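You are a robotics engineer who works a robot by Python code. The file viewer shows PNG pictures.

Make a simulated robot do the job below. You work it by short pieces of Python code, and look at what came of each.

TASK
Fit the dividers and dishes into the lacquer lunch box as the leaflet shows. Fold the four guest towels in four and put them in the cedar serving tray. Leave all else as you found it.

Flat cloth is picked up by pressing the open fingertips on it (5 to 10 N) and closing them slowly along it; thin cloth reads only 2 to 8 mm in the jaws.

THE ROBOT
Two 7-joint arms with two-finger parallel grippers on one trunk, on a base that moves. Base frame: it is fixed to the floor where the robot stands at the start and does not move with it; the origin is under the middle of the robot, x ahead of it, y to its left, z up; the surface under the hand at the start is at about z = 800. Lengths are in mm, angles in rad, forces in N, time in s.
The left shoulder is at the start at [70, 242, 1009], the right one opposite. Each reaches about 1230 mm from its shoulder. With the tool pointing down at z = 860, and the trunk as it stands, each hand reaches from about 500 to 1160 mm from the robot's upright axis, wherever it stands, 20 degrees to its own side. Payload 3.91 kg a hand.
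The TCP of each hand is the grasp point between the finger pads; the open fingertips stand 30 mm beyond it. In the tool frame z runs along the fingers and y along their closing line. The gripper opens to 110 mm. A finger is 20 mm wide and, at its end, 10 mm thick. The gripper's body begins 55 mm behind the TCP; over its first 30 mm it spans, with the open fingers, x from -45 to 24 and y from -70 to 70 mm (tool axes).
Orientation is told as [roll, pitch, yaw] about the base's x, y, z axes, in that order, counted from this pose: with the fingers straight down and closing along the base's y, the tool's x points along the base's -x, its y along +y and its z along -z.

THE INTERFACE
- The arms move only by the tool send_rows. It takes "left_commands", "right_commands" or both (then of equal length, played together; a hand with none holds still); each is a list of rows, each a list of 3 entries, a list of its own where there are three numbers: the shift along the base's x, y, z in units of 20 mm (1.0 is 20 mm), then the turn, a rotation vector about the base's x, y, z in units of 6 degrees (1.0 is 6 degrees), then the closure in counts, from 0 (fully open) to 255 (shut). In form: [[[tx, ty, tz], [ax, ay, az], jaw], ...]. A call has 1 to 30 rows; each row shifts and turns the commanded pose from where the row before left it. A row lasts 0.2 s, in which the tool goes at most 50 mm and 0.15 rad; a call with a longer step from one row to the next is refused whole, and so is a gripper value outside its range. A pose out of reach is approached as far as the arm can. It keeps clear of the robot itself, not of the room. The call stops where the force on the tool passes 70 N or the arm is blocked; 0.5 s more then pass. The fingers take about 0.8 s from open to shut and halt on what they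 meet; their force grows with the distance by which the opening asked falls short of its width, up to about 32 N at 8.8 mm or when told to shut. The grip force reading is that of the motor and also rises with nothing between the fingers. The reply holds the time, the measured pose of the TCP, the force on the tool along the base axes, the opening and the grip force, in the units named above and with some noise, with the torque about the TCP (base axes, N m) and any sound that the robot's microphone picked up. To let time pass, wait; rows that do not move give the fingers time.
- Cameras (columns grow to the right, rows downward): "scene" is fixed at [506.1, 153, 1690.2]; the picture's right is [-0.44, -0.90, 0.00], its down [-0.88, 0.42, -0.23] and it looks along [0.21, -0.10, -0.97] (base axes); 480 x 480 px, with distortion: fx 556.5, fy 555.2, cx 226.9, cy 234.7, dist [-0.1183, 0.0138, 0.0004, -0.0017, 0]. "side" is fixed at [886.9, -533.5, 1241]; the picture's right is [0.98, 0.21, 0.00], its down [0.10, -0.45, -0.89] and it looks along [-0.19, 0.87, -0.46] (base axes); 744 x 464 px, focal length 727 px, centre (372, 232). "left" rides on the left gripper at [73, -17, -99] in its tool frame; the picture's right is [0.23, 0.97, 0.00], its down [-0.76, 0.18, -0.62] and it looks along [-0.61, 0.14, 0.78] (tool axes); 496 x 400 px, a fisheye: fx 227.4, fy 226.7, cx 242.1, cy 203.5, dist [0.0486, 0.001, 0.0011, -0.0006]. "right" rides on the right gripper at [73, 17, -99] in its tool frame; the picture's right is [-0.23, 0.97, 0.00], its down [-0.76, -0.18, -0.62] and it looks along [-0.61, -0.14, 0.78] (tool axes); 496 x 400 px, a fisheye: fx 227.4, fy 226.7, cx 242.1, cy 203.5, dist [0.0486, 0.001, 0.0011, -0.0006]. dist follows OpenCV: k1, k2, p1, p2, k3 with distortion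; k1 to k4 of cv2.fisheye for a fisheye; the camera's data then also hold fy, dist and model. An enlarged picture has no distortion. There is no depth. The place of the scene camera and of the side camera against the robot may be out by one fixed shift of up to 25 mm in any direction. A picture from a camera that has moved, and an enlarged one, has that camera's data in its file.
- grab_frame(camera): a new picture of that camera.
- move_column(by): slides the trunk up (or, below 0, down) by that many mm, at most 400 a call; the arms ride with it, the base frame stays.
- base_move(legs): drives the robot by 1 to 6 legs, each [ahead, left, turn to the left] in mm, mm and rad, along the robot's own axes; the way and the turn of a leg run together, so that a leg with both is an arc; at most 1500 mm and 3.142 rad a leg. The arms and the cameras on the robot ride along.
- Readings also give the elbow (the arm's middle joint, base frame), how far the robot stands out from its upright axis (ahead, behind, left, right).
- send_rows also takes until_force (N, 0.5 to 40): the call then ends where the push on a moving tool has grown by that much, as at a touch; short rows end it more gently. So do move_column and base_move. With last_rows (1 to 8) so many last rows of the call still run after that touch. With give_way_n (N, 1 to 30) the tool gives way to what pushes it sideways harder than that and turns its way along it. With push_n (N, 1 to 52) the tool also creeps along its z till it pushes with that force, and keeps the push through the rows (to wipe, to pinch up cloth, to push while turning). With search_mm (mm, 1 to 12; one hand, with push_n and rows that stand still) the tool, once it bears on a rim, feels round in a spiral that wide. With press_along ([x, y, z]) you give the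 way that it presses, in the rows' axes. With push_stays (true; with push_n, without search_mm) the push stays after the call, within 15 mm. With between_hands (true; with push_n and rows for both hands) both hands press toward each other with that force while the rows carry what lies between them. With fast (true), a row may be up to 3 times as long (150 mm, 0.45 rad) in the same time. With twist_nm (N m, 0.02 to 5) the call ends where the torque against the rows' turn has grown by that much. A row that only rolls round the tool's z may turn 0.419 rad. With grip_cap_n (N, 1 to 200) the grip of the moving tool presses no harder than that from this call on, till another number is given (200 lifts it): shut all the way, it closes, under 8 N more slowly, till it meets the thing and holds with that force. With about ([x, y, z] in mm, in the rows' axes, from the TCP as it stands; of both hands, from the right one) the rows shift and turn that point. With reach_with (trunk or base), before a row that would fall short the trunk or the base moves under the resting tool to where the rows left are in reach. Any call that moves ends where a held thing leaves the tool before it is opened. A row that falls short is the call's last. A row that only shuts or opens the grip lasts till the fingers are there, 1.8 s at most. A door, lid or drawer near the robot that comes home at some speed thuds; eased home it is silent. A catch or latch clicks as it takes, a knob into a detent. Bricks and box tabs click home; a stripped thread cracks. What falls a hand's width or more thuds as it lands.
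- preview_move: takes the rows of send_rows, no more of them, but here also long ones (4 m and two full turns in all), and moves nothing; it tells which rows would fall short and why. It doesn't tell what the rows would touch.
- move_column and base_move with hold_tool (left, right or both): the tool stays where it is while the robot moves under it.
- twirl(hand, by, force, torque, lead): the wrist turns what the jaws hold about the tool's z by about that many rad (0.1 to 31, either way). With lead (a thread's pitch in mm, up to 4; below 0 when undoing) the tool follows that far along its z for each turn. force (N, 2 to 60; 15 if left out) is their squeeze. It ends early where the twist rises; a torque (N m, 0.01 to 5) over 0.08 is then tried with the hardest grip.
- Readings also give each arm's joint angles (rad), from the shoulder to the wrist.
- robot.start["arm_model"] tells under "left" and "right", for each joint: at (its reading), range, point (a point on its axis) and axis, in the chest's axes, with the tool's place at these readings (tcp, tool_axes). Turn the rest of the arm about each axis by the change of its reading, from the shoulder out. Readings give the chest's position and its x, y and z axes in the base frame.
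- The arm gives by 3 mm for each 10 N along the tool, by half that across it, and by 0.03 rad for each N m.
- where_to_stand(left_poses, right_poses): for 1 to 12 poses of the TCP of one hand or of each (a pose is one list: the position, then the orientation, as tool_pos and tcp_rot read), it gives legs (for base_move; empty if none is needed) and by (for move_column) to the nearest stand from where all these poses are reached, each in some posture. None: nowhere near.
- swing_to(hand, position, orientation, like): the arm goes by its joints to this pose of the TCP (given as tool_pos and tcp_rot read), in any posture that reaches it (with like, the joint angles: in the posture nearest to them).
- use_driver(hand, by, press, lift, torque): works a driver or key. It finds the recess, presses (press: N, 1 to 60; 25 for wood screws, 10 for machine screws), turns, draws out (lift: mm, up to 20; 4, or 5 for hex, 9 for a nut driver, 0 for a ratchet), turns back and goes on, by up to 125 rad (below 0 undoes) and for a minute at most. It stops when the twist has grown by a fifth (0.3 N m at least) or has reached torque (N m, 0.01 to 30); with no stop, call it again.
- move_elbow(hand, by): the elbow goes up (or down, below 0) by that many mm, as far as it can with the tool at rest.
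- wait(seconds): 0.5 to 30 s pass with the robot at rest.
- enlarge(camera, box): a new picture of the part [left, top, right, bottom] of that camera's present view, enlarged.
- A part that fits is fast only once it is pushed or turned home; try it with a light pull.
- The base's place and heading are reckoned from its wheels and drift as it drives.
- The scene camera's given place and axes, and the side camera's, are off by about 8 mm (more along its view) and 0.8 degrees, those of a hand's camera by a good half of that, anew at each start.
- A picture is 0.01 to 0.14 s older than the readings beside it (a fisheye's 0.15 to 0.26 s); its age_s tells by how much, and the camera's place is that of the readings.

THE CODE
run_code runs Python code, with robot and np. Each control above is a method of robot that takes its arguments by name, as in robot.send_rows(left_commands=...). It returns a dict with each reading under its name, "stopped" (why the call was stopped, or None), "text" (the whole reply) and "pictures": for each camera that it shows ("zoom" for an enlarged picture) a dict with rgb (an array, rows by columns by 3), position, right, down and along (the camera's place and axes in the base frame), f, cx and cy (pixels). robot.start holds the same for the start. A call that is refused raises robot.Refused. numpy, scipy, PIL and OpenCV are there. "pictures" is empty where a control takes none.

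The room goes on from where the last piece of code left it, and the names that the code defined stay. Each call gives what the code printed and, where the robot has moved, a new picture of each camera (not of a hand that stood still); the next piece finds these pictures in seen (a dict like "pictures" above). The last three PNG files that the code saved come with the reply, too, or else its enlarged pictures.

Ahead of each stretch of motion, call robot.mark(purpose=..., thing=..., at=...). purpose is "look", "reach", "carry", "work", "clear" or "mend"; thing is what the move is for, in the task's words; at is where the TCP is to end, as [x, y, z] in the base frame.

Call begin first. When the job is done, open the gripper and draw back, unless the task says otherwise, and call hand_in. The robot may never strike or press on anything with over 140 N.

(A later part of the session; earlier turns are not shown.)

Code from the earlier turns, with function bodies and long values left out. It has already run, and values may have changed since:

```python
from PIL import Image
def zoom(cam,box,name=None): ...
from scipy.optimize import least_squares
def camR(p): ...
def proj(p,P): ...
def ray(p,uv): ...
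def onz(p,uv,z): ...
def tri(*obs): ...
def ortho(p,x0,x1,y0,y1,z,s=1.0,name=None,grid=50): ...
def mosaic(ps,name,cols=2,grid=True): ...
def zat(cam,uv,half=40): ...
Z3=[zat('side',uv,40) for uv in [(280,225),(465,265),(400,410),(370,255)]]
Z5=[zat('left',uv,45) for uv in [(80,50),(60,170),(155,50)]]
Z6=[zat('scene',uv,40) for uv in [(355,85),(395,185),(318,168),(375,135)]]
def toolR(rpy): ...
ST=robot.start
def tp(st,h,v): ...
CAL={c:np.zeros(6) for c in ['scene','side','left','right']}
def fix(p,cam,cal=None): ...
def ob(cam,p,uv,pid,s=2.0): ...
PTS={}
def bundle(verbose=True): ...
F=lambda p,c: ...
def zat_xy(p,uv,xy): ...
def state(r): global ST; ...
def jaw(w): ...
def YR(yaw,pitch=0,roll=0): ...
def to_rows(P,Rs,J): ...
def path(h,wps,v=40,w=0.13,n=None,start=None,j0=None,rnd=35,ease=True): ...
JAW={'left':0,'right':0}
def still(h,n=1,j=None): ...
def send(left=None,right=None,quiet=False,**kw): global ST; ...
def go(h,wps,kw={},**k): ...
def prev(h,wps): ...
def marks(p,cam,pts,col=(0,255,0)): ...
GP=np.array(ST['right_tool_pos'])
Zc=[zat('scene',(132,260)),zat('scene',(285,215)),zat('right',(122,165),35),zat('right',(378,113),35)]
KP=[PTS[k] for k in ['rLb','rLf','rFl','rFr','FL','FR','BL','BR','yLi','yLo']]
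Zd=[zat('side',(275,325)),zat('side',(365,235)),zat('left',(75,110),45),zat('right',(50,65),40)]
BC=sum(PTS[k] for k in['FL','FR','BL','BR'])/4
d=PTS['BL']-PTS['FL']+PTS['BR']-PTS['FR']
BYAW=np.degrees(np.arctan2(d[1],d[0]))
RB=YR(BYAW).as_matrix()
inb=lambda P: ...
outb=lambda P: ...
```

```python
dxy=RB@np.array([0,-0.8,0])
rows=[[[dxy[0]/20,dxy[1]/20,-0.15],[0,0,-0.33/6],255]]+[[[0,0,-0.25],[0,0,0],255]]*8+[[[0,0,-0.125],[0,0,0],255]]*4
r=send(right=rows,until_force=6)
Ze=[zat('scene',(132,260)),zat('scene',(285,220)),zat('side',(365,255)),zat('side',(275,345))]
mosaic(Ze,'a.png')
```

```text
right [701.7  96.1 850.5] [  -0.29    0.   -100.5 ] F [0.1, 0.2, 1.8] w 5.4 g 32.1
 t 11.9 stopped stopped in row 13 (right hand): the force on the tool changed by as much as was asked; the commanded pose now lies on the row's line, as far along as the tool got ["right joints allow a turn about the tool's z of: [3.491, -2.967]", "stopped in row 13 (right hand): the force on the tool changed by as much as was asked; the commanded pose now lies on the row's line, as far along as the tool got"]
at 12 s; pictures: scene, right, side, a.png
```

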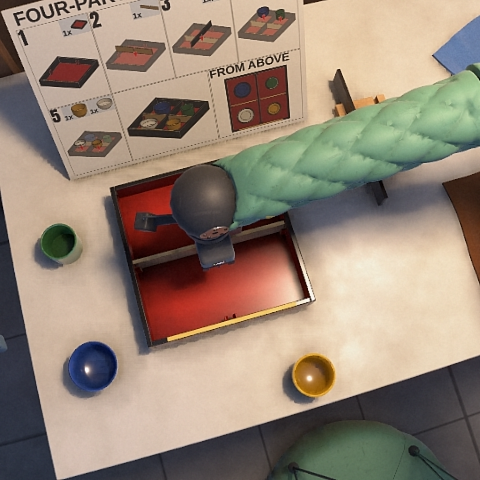

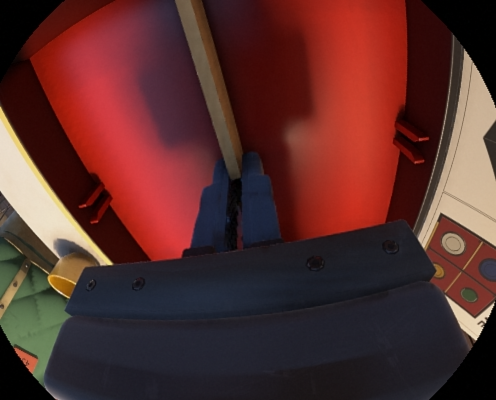

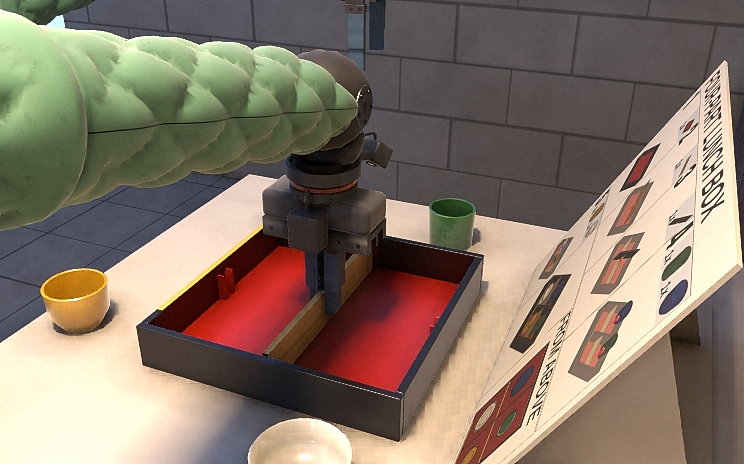

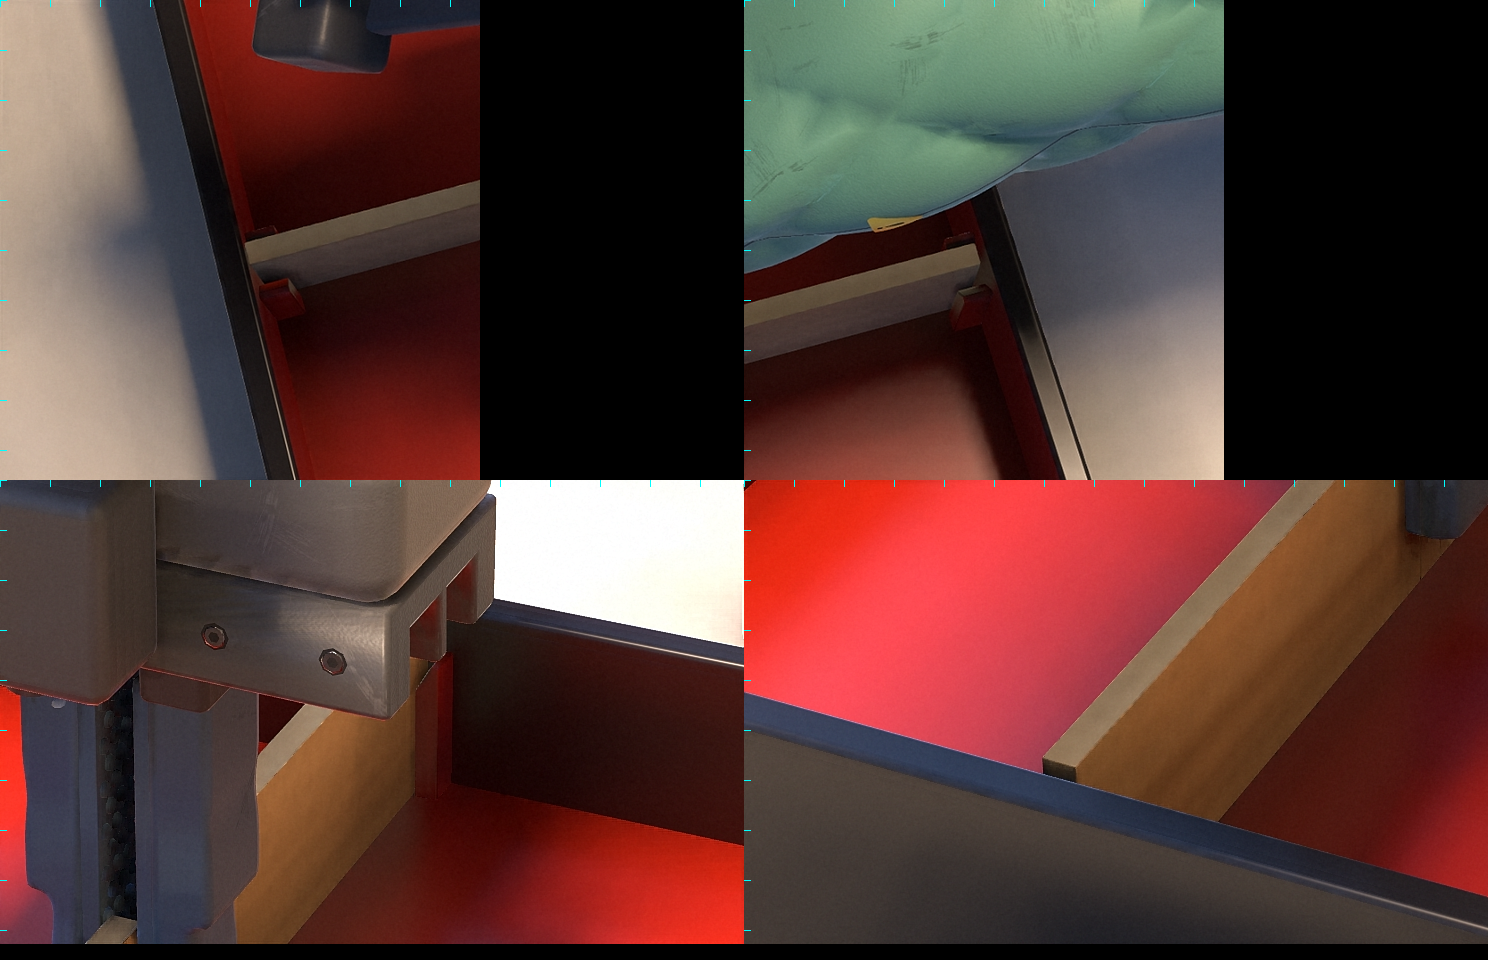

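```python
DC=(PTS['Dfar']+PTS['Dnear'])/2; du=PTS['Dfar']-PTS['Dnear']; du[2]=0; du/=np.linalg.norm(du); DY=np.degrees(np.arctan2(du[1],du[0])); DG=DC+24*du; print(DC,DY,DG)
p=np.array(ST['right_tool_pos'])
robot.mark(purpose='clear',thing='light divider',at=[float(p[0]),float(p[1]),915.])
send(right=still('right',1,jaw(34)),quiet=True)
robot.mark(purpose='reach',thing='dark divider',at=[float(DG[0]),float(DG[1]),853.])
r=go('right',[((p[0],p[1],920),None,None),((DG[0],DG[1],925),YR(DY),None),((DG[0],DG[1],890),None,None)],v=40,rnd=35)
Zf=[zat('right',(240,130),45),zat('scene',(380,190)),zat('scene',(345,85)),zat('scene',(210,245))]
fp=[tp(ST,'right',(x,y*ST['right_width']/2,30)) for x in(-10,10) for y in (-1,1)]
mosaic([marks(z,c,[PTS[k] for k in ['Dfar','Dnear']]+[DC,DG,BC]+fp) for z,c in zip(Zf,['right','scene','scene','scene'])],'a.png')
```

```text
[ 762.74 -211.79  847.44] -10.791742111785112 [ 786.32 -216.29  847.44]
right [ 785.9 -216.5  890.4] [  0.11   0.4  -10.89] F [0.2, 0.0, 0.2] w 34.6 g 0.0
 t 16.3 stopped None ["right joints allow a turn about the tool's z of: [5.061, -0.873]"]
at 16 s; pictures: scene, right, side, a.png
```

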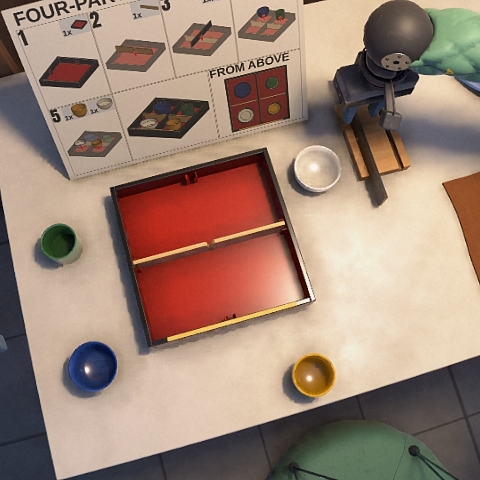

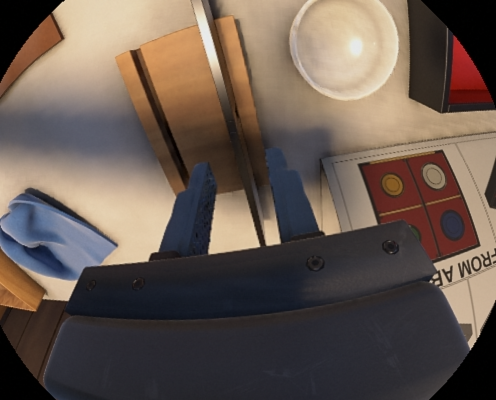

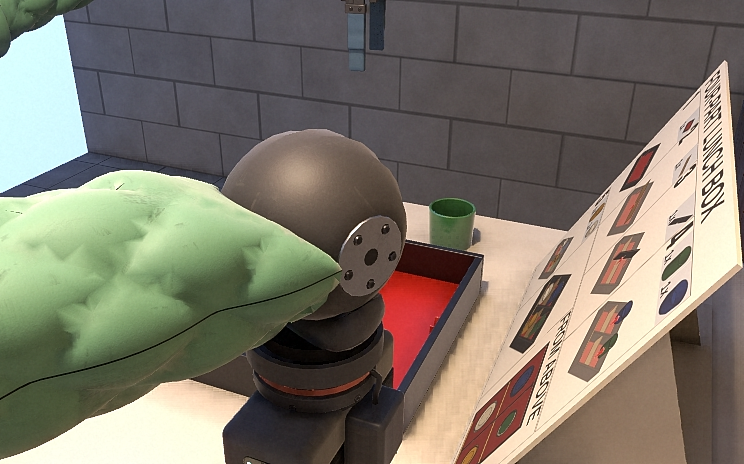

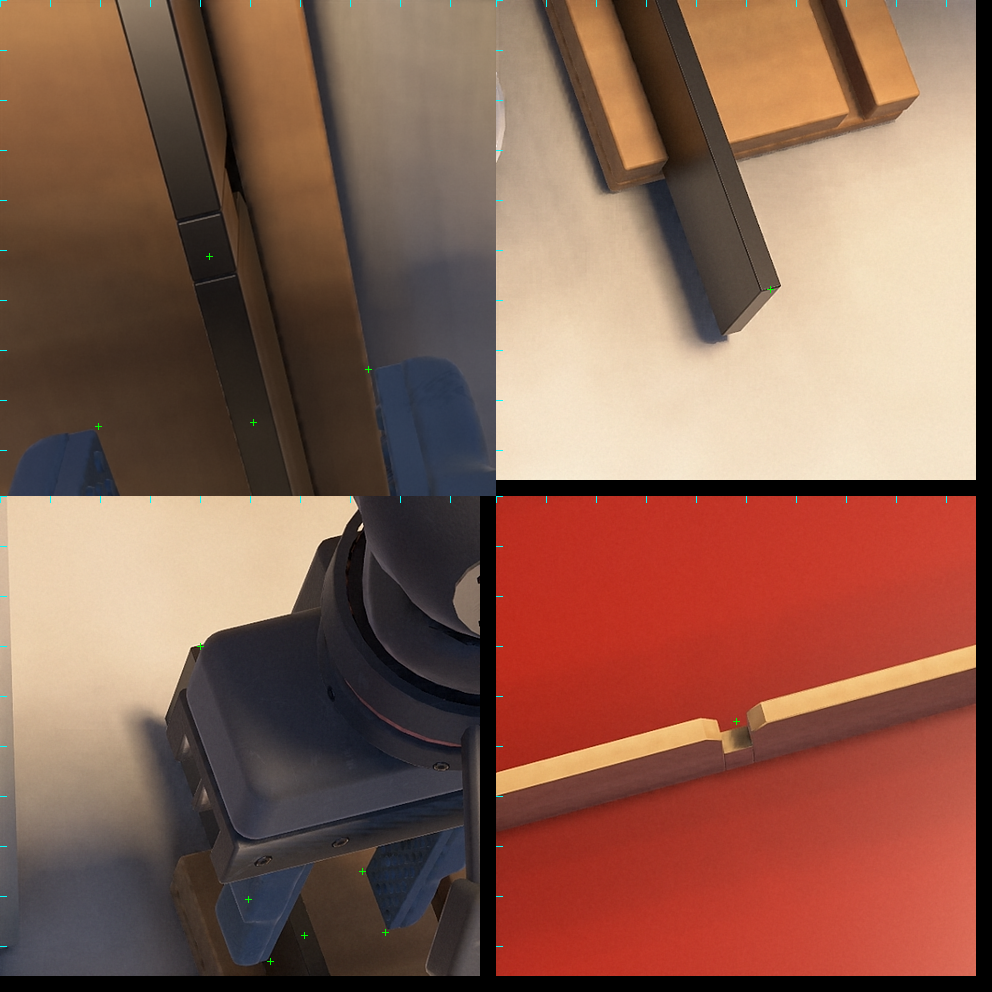

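```python
r=go('right',[((DG[0],DG[1],853),YR(DY),jaw(22))],v=20)
r=send(right=still('right',2,255))
assert 4<ST['right_width']<8
GP=np.array(ST['right_tool_pos']); T=outb([24,0,0])
robot.mark(purpose='carry',thing='dark divider',at=[float(T[0]),float(T[1]),853.])
r=go('right',[((GP[0],GP[1],920),None,None),((T[0]+3,T[1]-60,925),YR(BYAW),None),((T[0],T[1],918),None,None),((T[0],T[1],901),None,None)],v=35,rnd=30)
```

```text
right [ 787.3 -215.9  853. ] [  0.23  -0.11 -10.89] F [-0.1, 0.0, 0.3] w 21.6 g 0.0
 t 17.6 stopped None ["right joints allow a turn about the tool's z of: [5.061, -0.873]"]
right [ 786.9 -215.5  852.9] [  0.11   0.   -10.89] F [0.1, 0.0, 1.0] w 5.0 g 31.9
 t 18.4 stopped None ["right joints allow a turn about the tool's z of: [5.061, -0.873]"]
right [724.2  90.8 901.2] [ -0.11   0.   -10.49] F [-0.1, 0.2, -0.1] w 4.7 g 32.2
 t 21.5 stopped None ["right joints allow a turn about the tool's z of: [5.061, -1.396]"]
at 21 s; pictures: scene, right, side
```

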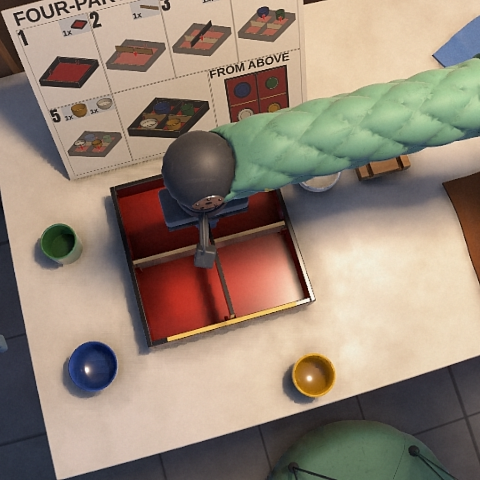

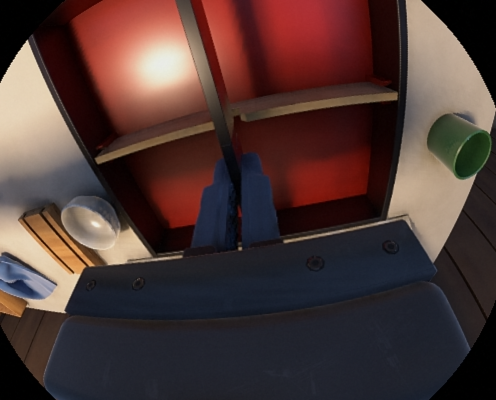

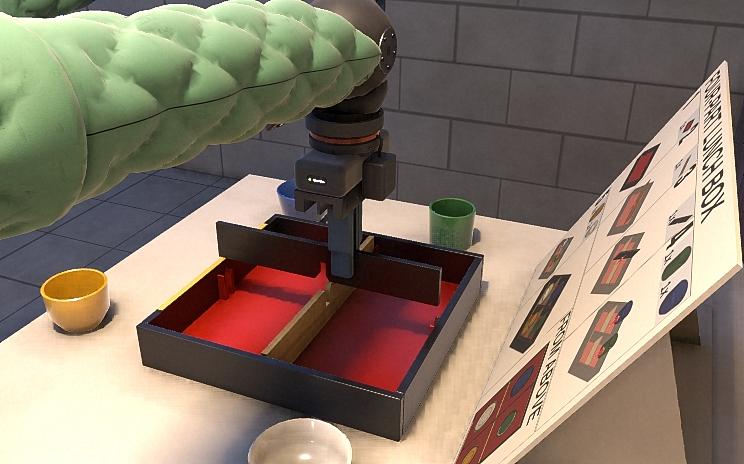

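```python
Zg=[zat('side',(228,245)),zat('side',(430,290)),zat('scene',(230,310)),zat('left',(40,90),50),zat('side',(328,282)),zat('right',(228,115),35)]
KP=[outb([x,y,z]) for x in(-121.4,121.4) for y in(-3,3) for z in(854,894)]+[outb([0,0,845]),outb([0,0,894])]
mosaic([marks(z,c,KP) for z,c in zip(Zg,['side','side','scene','left','side','right'])],'a.png')
```

```text
at 21 s; pictures: a.png
```

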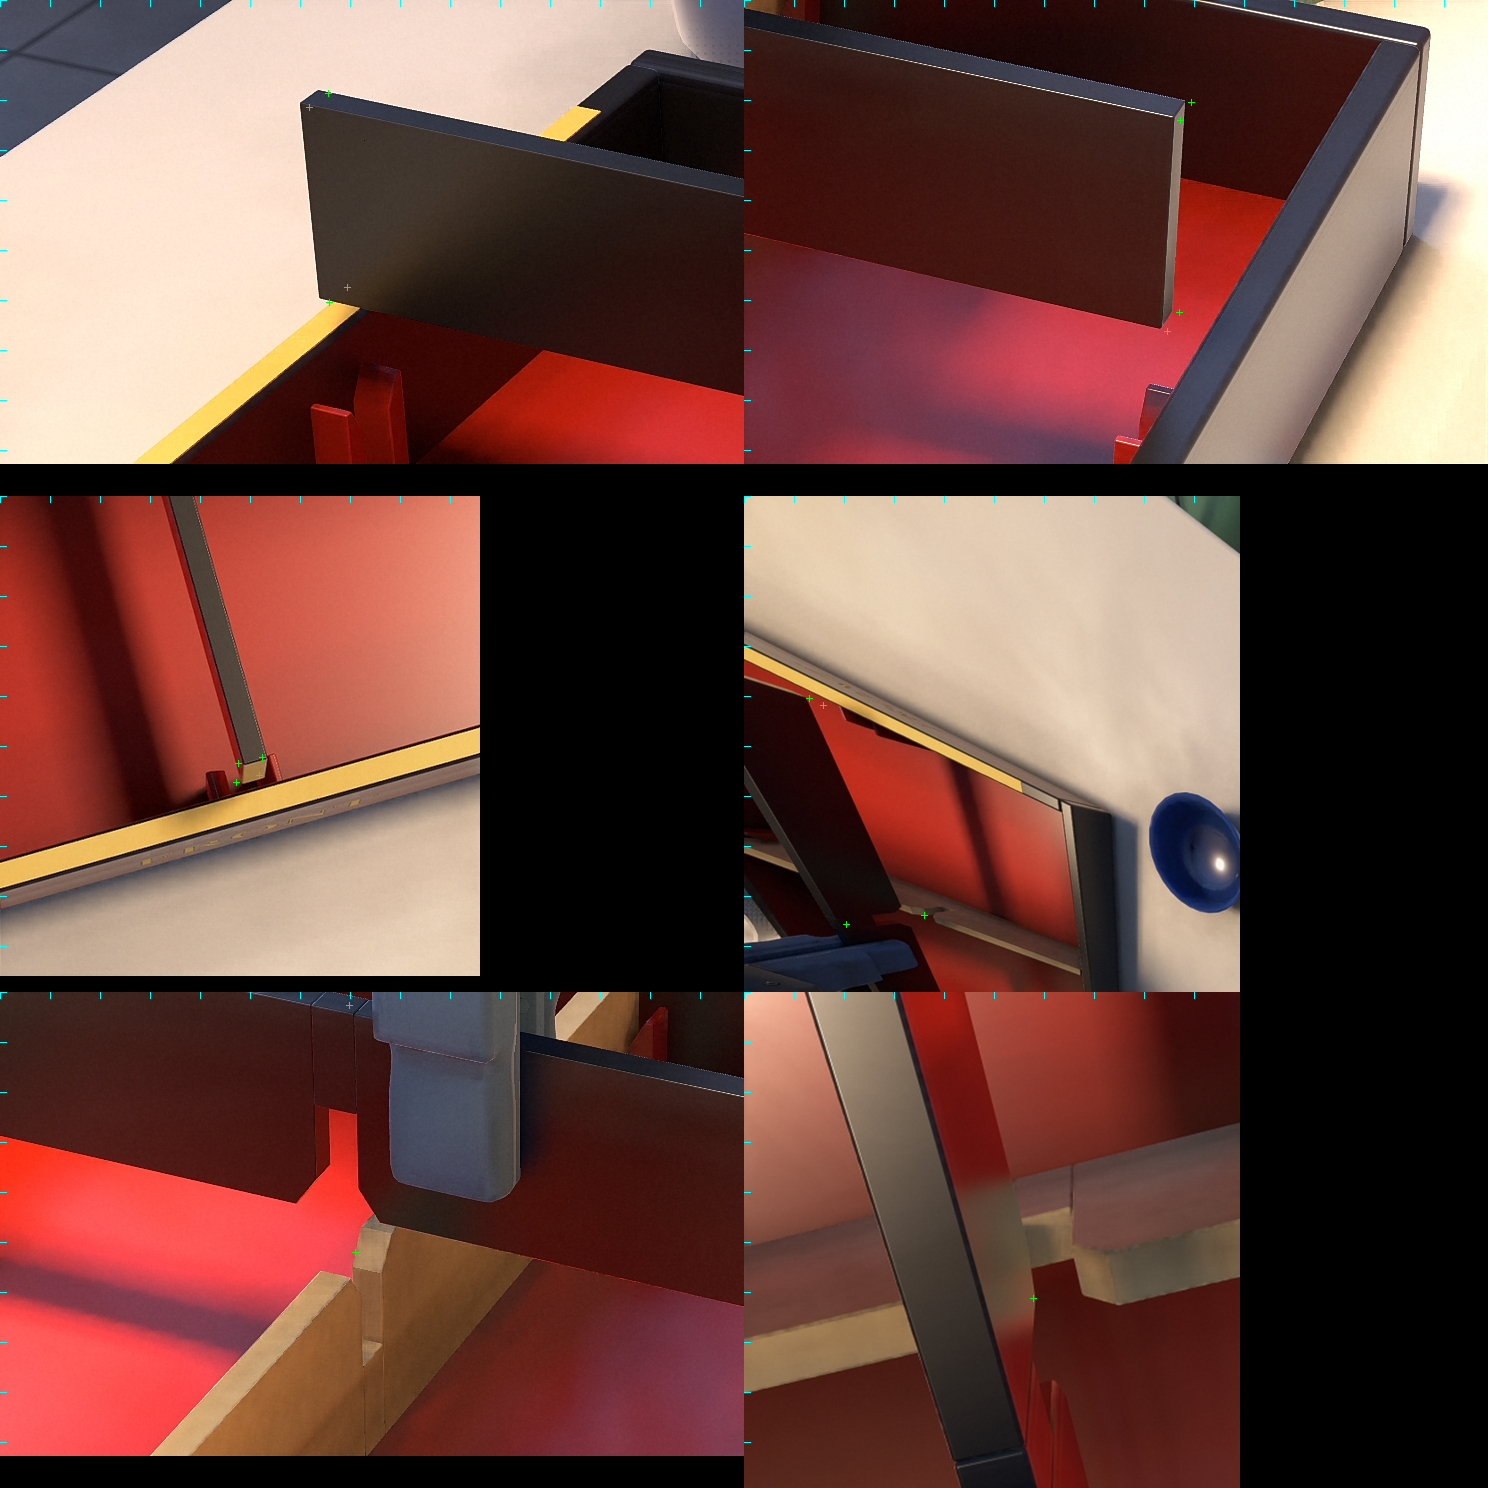

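```python
dxy=RB@np.array([1.0,0.9,0])
rows=[[[dxy[0]/20,dxy[1]/20,-0.15],[0,0,0],255]]+[[[0,0,-0.25],[0,0,0],255]]*8+[[[0,0,-0.125],[0,0,0],255]]*5
r=send(right=rows,until_force=7)
Zh=[zat('side',(228,280)),zat('side',(430,320)),zat('scene',(230,310)),zat('side',(328,305))]
mosaic(Zh,'a.png')
```

```text
right [725.7  92.3 850.9] [ -0.11   0.   -10.49] F [0.7, 0.4, 2.3] w 4.7 g 32.3
 t 24.9 stopped stopped in row 14 (right hand): the force on the tool changed by as much as was asked; the commanded pose now lies on the row's line, as far along as the tool got ["right joints allow a turn about the tool's z of: [5.061, -1.396]", "stopped in row 14 (right hand): the force on the tool changed by as much as was asked; the commanded pose now lies on the row's line, as far along as the tool got"]
at 25 s; pictures: scene, right, side, a.png
```

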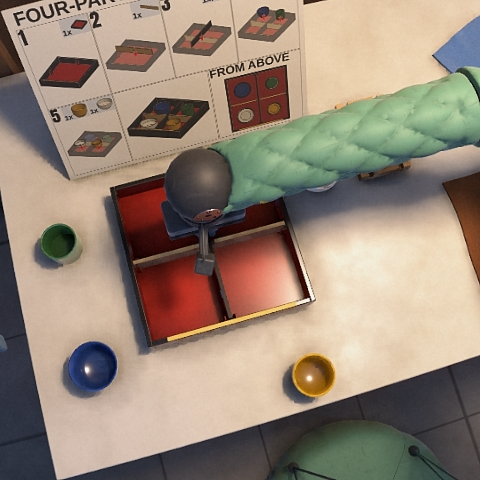

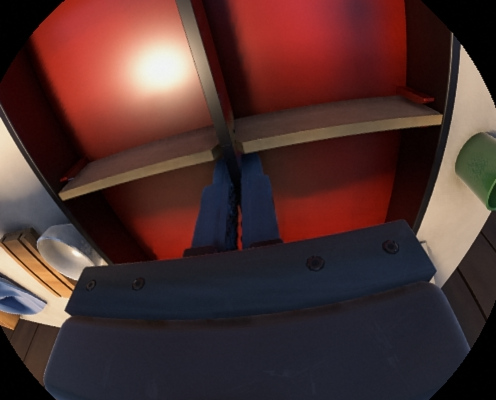

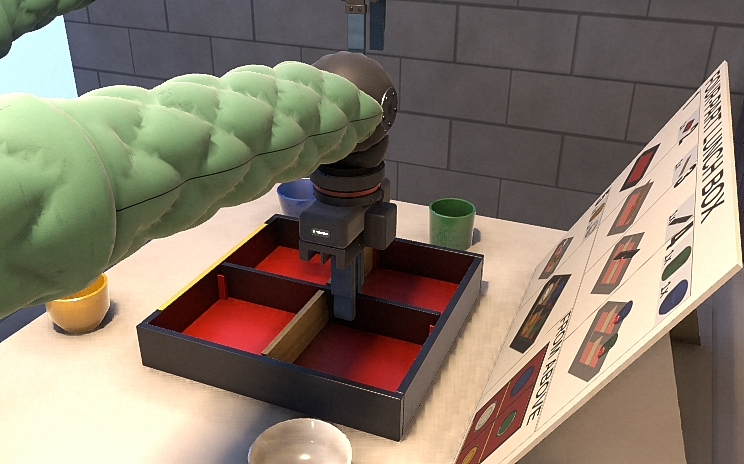

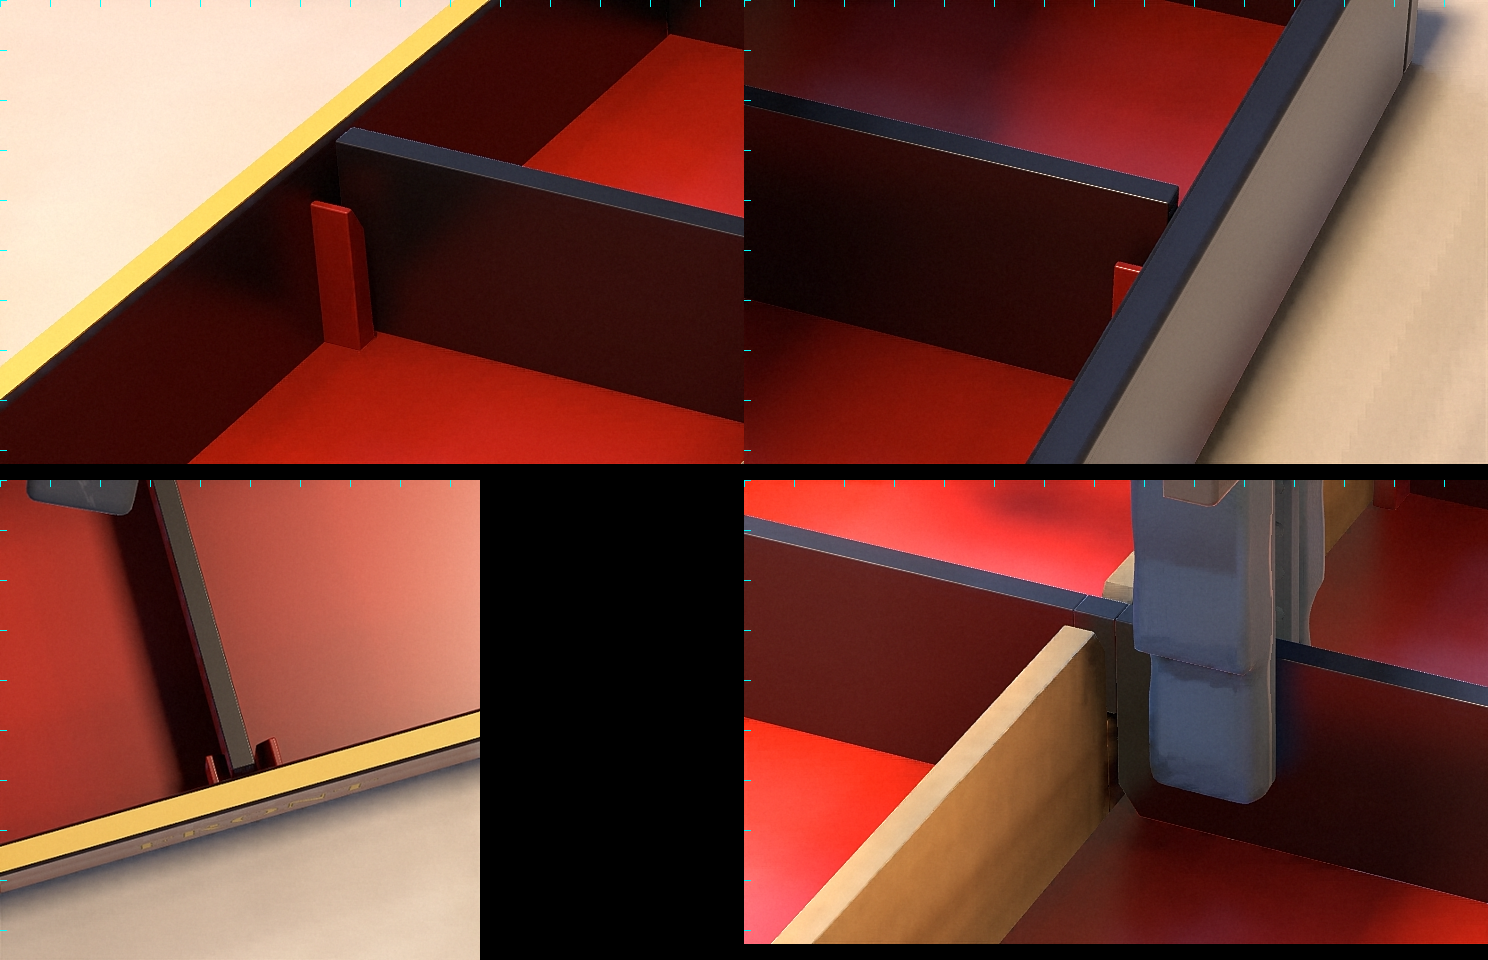

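```python
Zi=[zat('scene',(93,366)),zat('scene',(61,244)),zat('scene',(314,375)),Z6[2]]
mosaic(Zi,'a.png')
Zj=[zat('side',(452,222)),zat('side',(76,300)),zat('side',(300,435)),Z3[0]]
mosaic(Zj,'b.png')
```

```text
at 25 s; pictures: a.png, b.png
```

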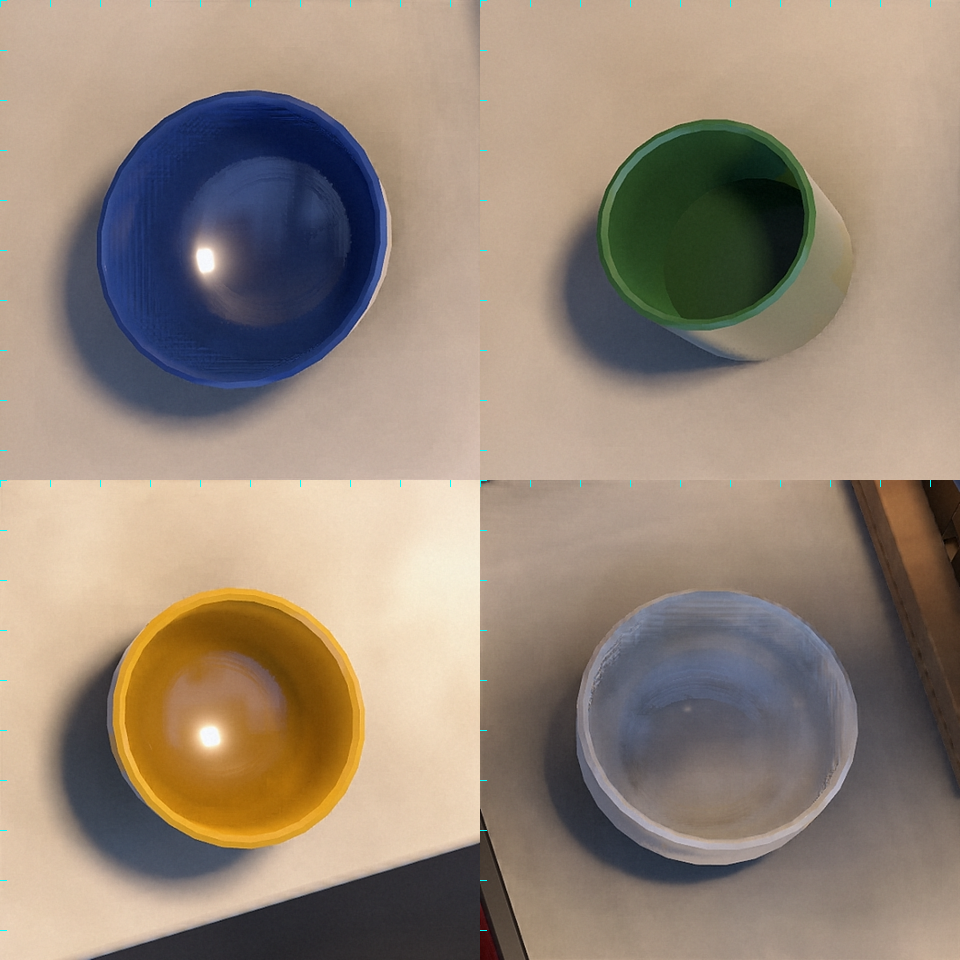

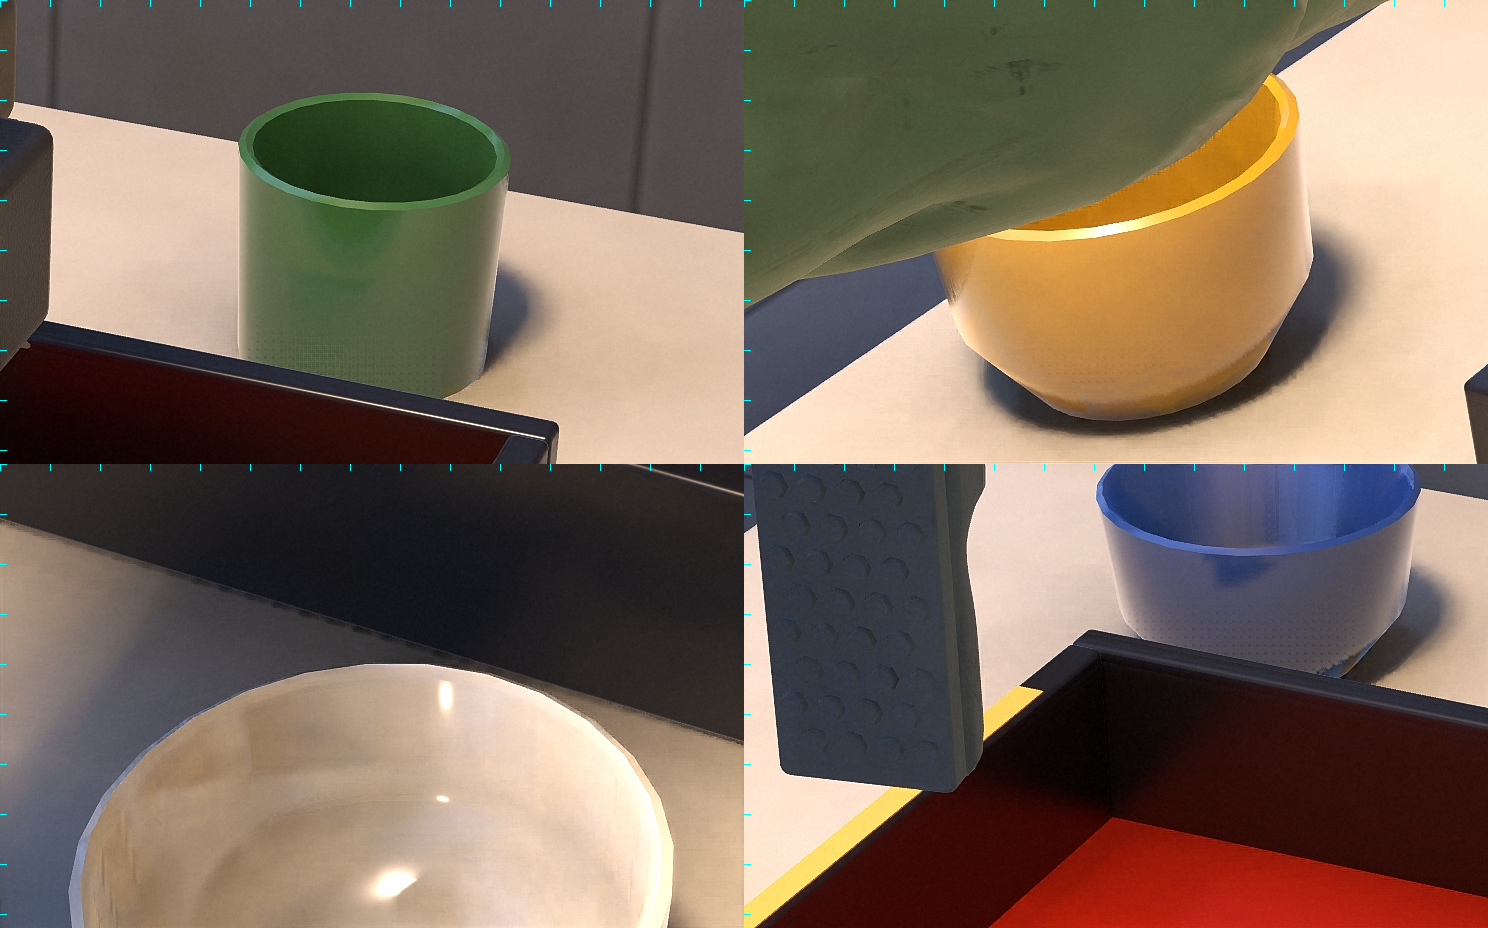

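```python
def rim(views,z0=840):
    V=[(fix(p,c),np.array(u,float)) for c,p,u in views]
    Q=onz(V[0][0],V[0][1],z0); x0=[*Q[:,:2].mean(0),z0,30]
    def res(x): return np.concatenate([np.linalg.norm(onz(p,u,x[2])[:,:2]-x[:2],axis=1)-x[3] for p,u in V])
    s=least_squares(res,x0); return s.x,np.abs(s.fun).max()
DISH={}
DISH['blue']=rim([('scene',Zi[0],[(97,250),(250,90),(387,230),(235,388),(140,135),(345,340)]),('side',Z3[0],[(352,28),(677,24),(500,92),(420,79),(620,73)]),('left',Z5[2],[(167,250),(245,153),(312,435),(394,330)])])
DISH['green']=rim([('scene',Zi[1],[(117,232),(232,119),(336,215),(220,331)]),('side',Zj[0],[(238,146),(511,158),(362,93),(385,210)])])
DISH['yellow']=rim([('scene',Zi[2],[(113,238),(238,108),(365,238),(240,368)]),('side',Zj[1],[(556,115),(310,241),(420,224),(500,185),(535,80)])])
DISH['white']=rim([('scene',Zi[3],[(101,230),(235,109),(378,240),(245,368)]),('side',Zj[2],[(69,425),(400,199),(674,385),(200,250),(580,248)])])
for k,v in DISH.items(): print(k,v, 'box',inb(v[0][:3]))
```

```text
blue (array([606.44, 334.21, 840.69,  37.05]), np.float64(0.7316373339270399)) box [-135.62  217.56  840.69]
green (array([805.07, 308.  , 846.79,  29.01]), np.float64(0.10970665064437668)) box [ 64.49 227.35 846.79]
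yellow (array([451.51,  44.24, 843.92,  31.82]), np.float64(0.492109410140376)) box [-236.11  -95.47  843.92]
white (array([ 741.53, -119.86,  833.22,   38.64]), np.float64(0.5239569685780836)) box [  78.61 -204.97  833.22]
at 25 s; pictures: none, as the robot has not moved
```

```python
def both(lw,rw,kw={},lk={},rk={}):
    L=path('left',lw,**lk);R=path('right',rw,**rk); n=max(len(L),len(R))
    L+= [[[0,0,0],[0,0,0],L[-1][2]]]*(n-len(L)); R+=[[[0,0,0],[0,0,0],R[-1][2]]]*(n-len(R))
    return send(left=L,right=R,**kw)
def fl(v): return [float(x) for x in v]
B=DISH['blue'][0];G=DISH['green'][0];W=DISH['white'][0];Y=DISH['yellow'][0]
DYAW=BYAW-45
TB=outb([61.5,61.5,0]);TG=outb([61.5,-61.5,0]);TW=outb([-61.5,61.5,0]);TY=outb([-61.5,-61.5,0])
prev('left',[((B[0],B[1],920),YR(DYAW),0),((B[0],B[1],846),None,0),((TB[0],TB[1],930),None,0),((TB[0],TB[1],850),None,0),((G[0],G[1],850),None,0),((TG[0],TG[1],850),None,0)])
prev('right',[((W[0],W[1],930),YR(DYAW),0),((W[0],W[1],840),None,0),((TW[0],TW[1],850),None,0),((Y[0],Y[1],930),None,0),((Y[0],Y[1],848),None,0),((TY[0],TY[1],850),None,0)])
```

```text
left hand would fall short: row 3, 4, 5, 6 (row 3: the arm would meet the other arm; short by 54.0 mm and 0.0 rad; the last pose is in reach with the trunk moved by 250.0 mm; with reach_with the robot looks for a place from which the rows are in reach)
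every row is in reach
at 25 s; pictures: scene, side
```

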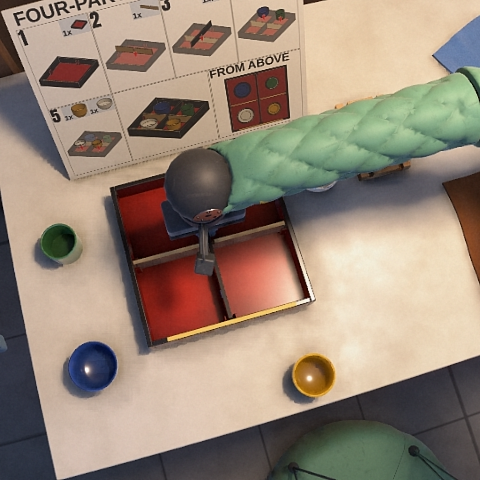

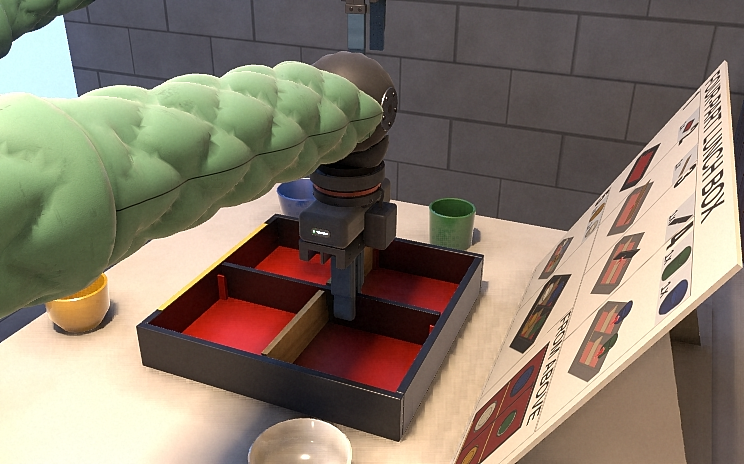

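```python
p=np.array(ST['right_tool_pos'])
robot.mark(purpose='clear',thing='dark divider',at=[640.,-270.,1060.])
send(right=still('right',1,jaw(34)),quiet=True)
robot.mark(purpose='reach',thing='blue dish',at=[float(B[0]),float(B[1]),846.])
r=both([((B[0],B[1],925),YR(DYAW),jaw(98)),((B[0],B[1],846),None,None)],
       [((p[0],p[1],920),None,None),((640,-270,1060),YR(DYAW),jaw(100))],lk=dict(v=25,w=0.1,rnd=25))
```

```text
left [605.  333.8 848. ] [  0.11  -0.17 -55.18] F [-0.2, 0.2, -0.1] w 100.1 g 0.1
right [ 639.2 -269.  1060.2] [  0.17  -0.29 -55.18] F [0.0, 0.1, 0.1] w 100.1 g 0.1
 t 29.6 stopped None ["left joints allow a turn about the tool's z of: [2.967, -2.967]", "right joints allow a turn about the tool's z of: [4.363, -1.92]"]
at 30 s; pictures: scene, right, left, side
```

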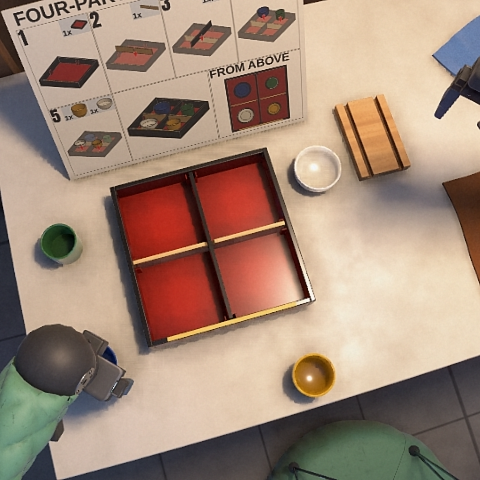

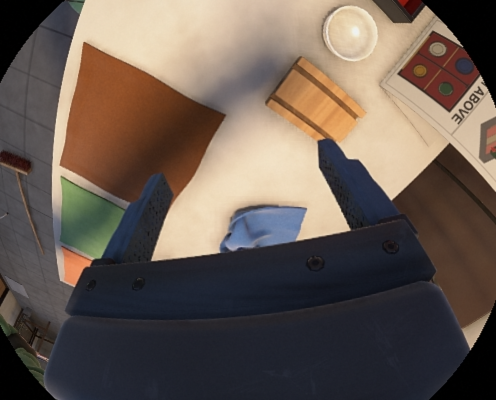

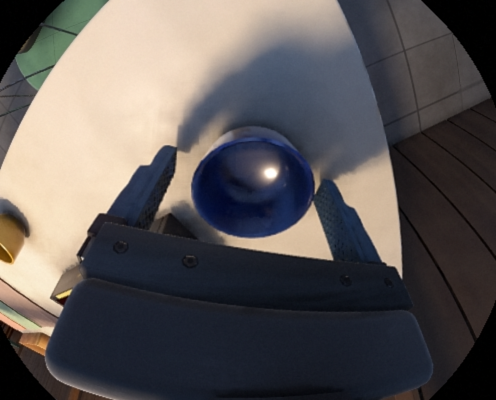

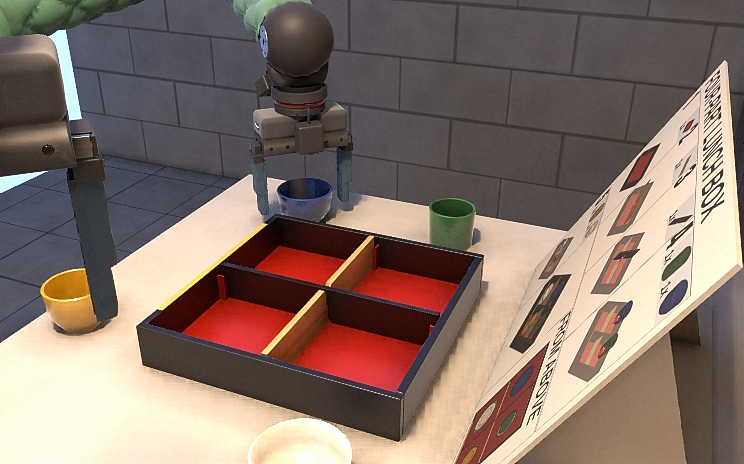

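```python
RV1=zoom('right',[20,150,140,330]); RV0=seen['right']
r=send(left=still('left',1,255),grip_cap_n=15)
r=send(left=still('left',1,255),quiet=True) if ST['left_grip_force']<10 else r
print(ST['left_width'],ST['left_grip_force']); assert 65<ST['left_width']<78
p=np.array(ST['left_tool_pos'])
robot.mark(purpose='carry',thing='blue dish',at=[float(TB[0]),float(TB[1]),852.])
r=go('left',[((p[0],p[1],918),None,None),((TB[0],TB[1],918),YR(DYAW),None),((TB[0],TB[1],868),None,None)],v=32,rnd=28)
Image.fromarray(RV1['rgb']).save('a.png')
```

```text
left [605.5 333.1 847.8] [ -0.11   0.11 -55.12] F [0.0, 0.4, 1.4] w 72.0 g 15.8
 t 31.9 stopped None ["left joints allow a turn about the tool's z of: [2.967, -2.967]"]
72.0 15.8
left [771.7 146.1 868.4] [  0.11  -0.11 -55.58] F [-0.1, 0.2, -0.8] w 72.0 g 15.4
 t 35.7 stopped None ["left joints allow a turn about the tool's z of: [2.967, -3.142]"]
at 36 s; pictures: scene, left, side, a.png
```

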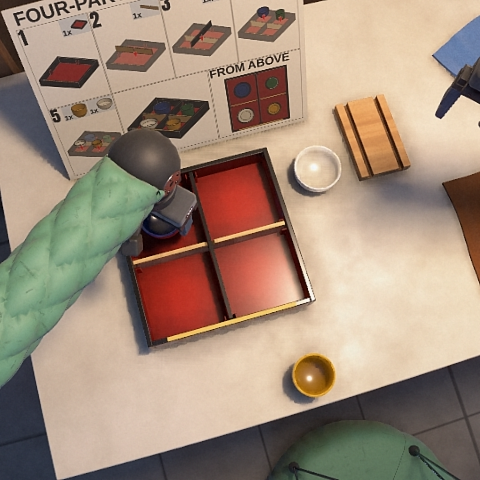

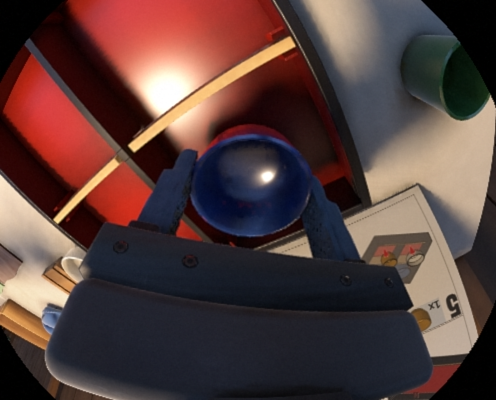

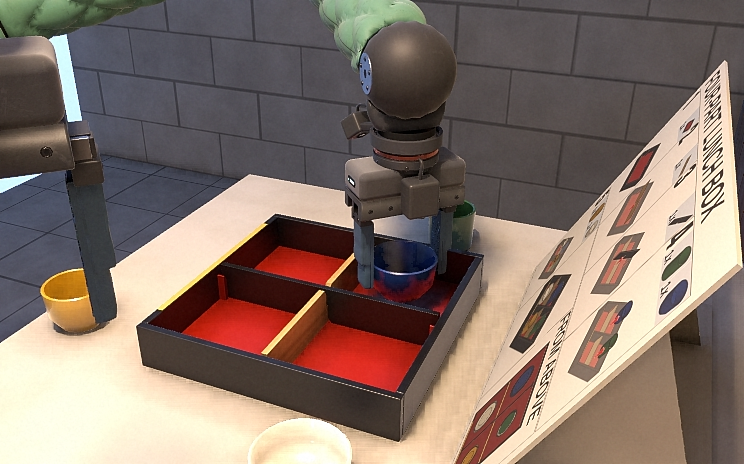

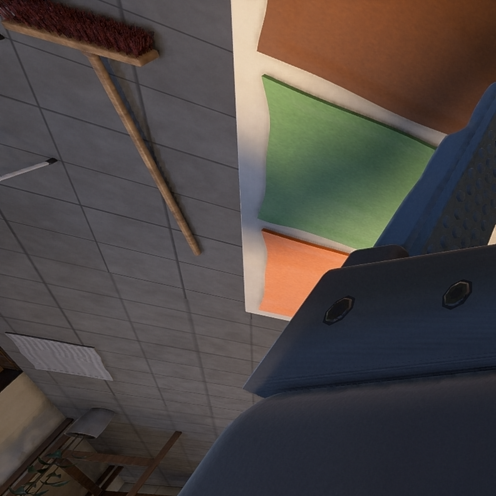

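```python
def lower(h,mm,f=3,step=4):
    n=int(np.ceil(mm/step)); return send(**{h:[[[0,0,-mm/n/20],[0,0,0],int(JAW[h])]]*n},until_force=f)
r=lower('left',19)
assert r['stopped'] and ST['left_tool_pos'][2]<856
p=np.array(ST['left_tool_pos'])
robot.mark(purpose='clear',thing='blue dish',at=[float(p[0]),float(p[1]),915.])
send(left=still('left',1,jaw(88)))
robot.mark(purpose='reach',thing='green cup',at=[float(G[0]),float(G[1]),852.])
r=go('left',[((p[0],p[1],915),None,None),((G[0],G[1],915),YR(DYAW),jaw(84)),((G[0],G[1],852),None,None)],v=32,rnd=28)
```

```text
left [771.9 145.4 853.8] [  0.11   0.   -55.58] F [0.0, 0.1, -0.7] w 72.0 g 15.5
 t 37.4 stopped stopped in row 5 (left hand): the force on the tool changed by as much as was asked; the commanded pose now lies on the row's line, as far along as the tool got ["left joints allow a turn about the tool's z of: [2.967, -3.142]", "stopped in row 5 (left hand): the force on the tool changed by as much as was asked; the commanded pose now lies on the row's line, as far along as the tool got"]
left [772.5 145.9 853.5] [  0.11   0.   -55.58] F [0.0, 0.1, 0.2] w 88.2 g 0.2
 t 38.0 stopped None ["left joints allow a turn about the tool's z of: [2.967, -3.142]"]
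left [804.7 307.9 851.7] [  0.     0.   -55.12] F [-0.1, 0.4, 0.2] w 85.0 g 0.0
 t 41.1 stopped None ["left joints allow a turn about the tool's z of: [2.793, -3.316]"]
at 41 s; pictures: scene, left, side
```

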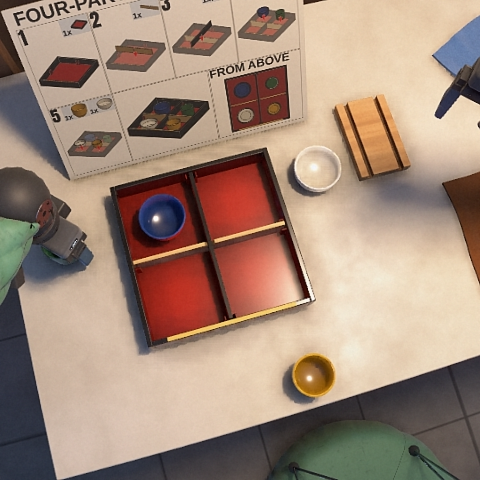

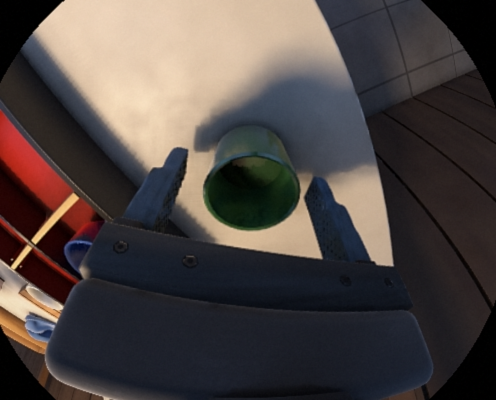

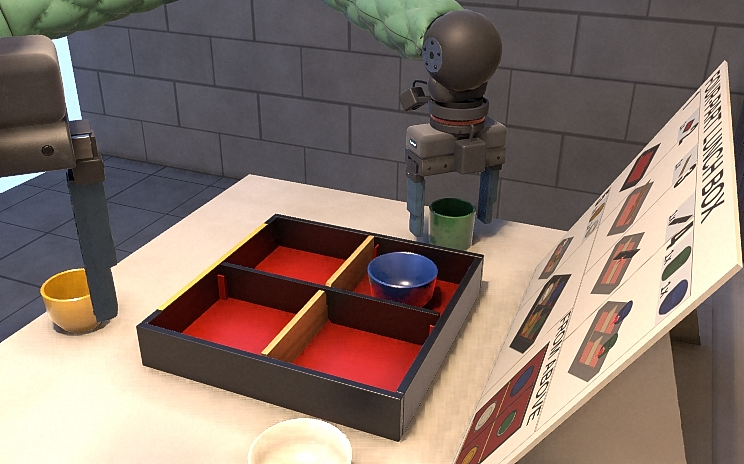

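```python
prev('left',[((G[0],G[1],922),YR(DYAW),0),((TG[0],TG[1],922),None,0),((TG[0],TG[1],855),None,0)])
r=send(left=still('left',1,255),grip_cap_n=15)
assert 52<ST['left_width']<62 and ST['left_grip_force']>10
p=np.array(ST['left_tool_pos'])
robot.mark(purpose='carry',thing='green cup',at=[float(TG[0]),float(TG[1]),857.])
r=go('left',[((p[0],p[1],922),None,None),((TG[0],TG[1],922),YR(DYAW),None),((TG[0],TG[1],870),None,None)],v=35,rnd=28)
assert not r['stopped'] and np.linalg.norm(np.array(ST['left_tool_pos'][:2])-TG[:2])<4
r=lower('left',16)
```

```text
every row is in reach
left [804.7 307.9 852.2] [ -0.23  -0.11 -55.18] F [-0.4, -0.5, 1.5] w 56.9 g 13.1
 t 43.1 stopped None ["left joints allow a turn about the tool's z of: [2.793, -3.316]"]
left [750.4  24.  869.6] [  0.    -0.11 -55.12] F [-0.2, 0.2, -0.7] w 56.9 g 13.1
 t 46.7 stopped None ["left joints allow a turn about the tool's z of: [3.142, -3.142]"]
left [750.1  24.4 858.2] [  0.    -0.11 -55.12] F [-0.2, 0.5, -0.5] w 56.9 g 12.8
 t 48.2 stopped stopped in row 4 (left hand): the force on the tool changed by as much as was asked; the commanded pose now lies on the row's line, as far along as the tool got ["left joints allow a turn about the tool's z of: [3.142, -2.967]", "stopped in row 4 (left hand): the force on the tool changed by as much as was asked; the commanded pose now lies on the row's line, as far along as the tool got"]
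at 48 s; pictures: scene, left, side
```

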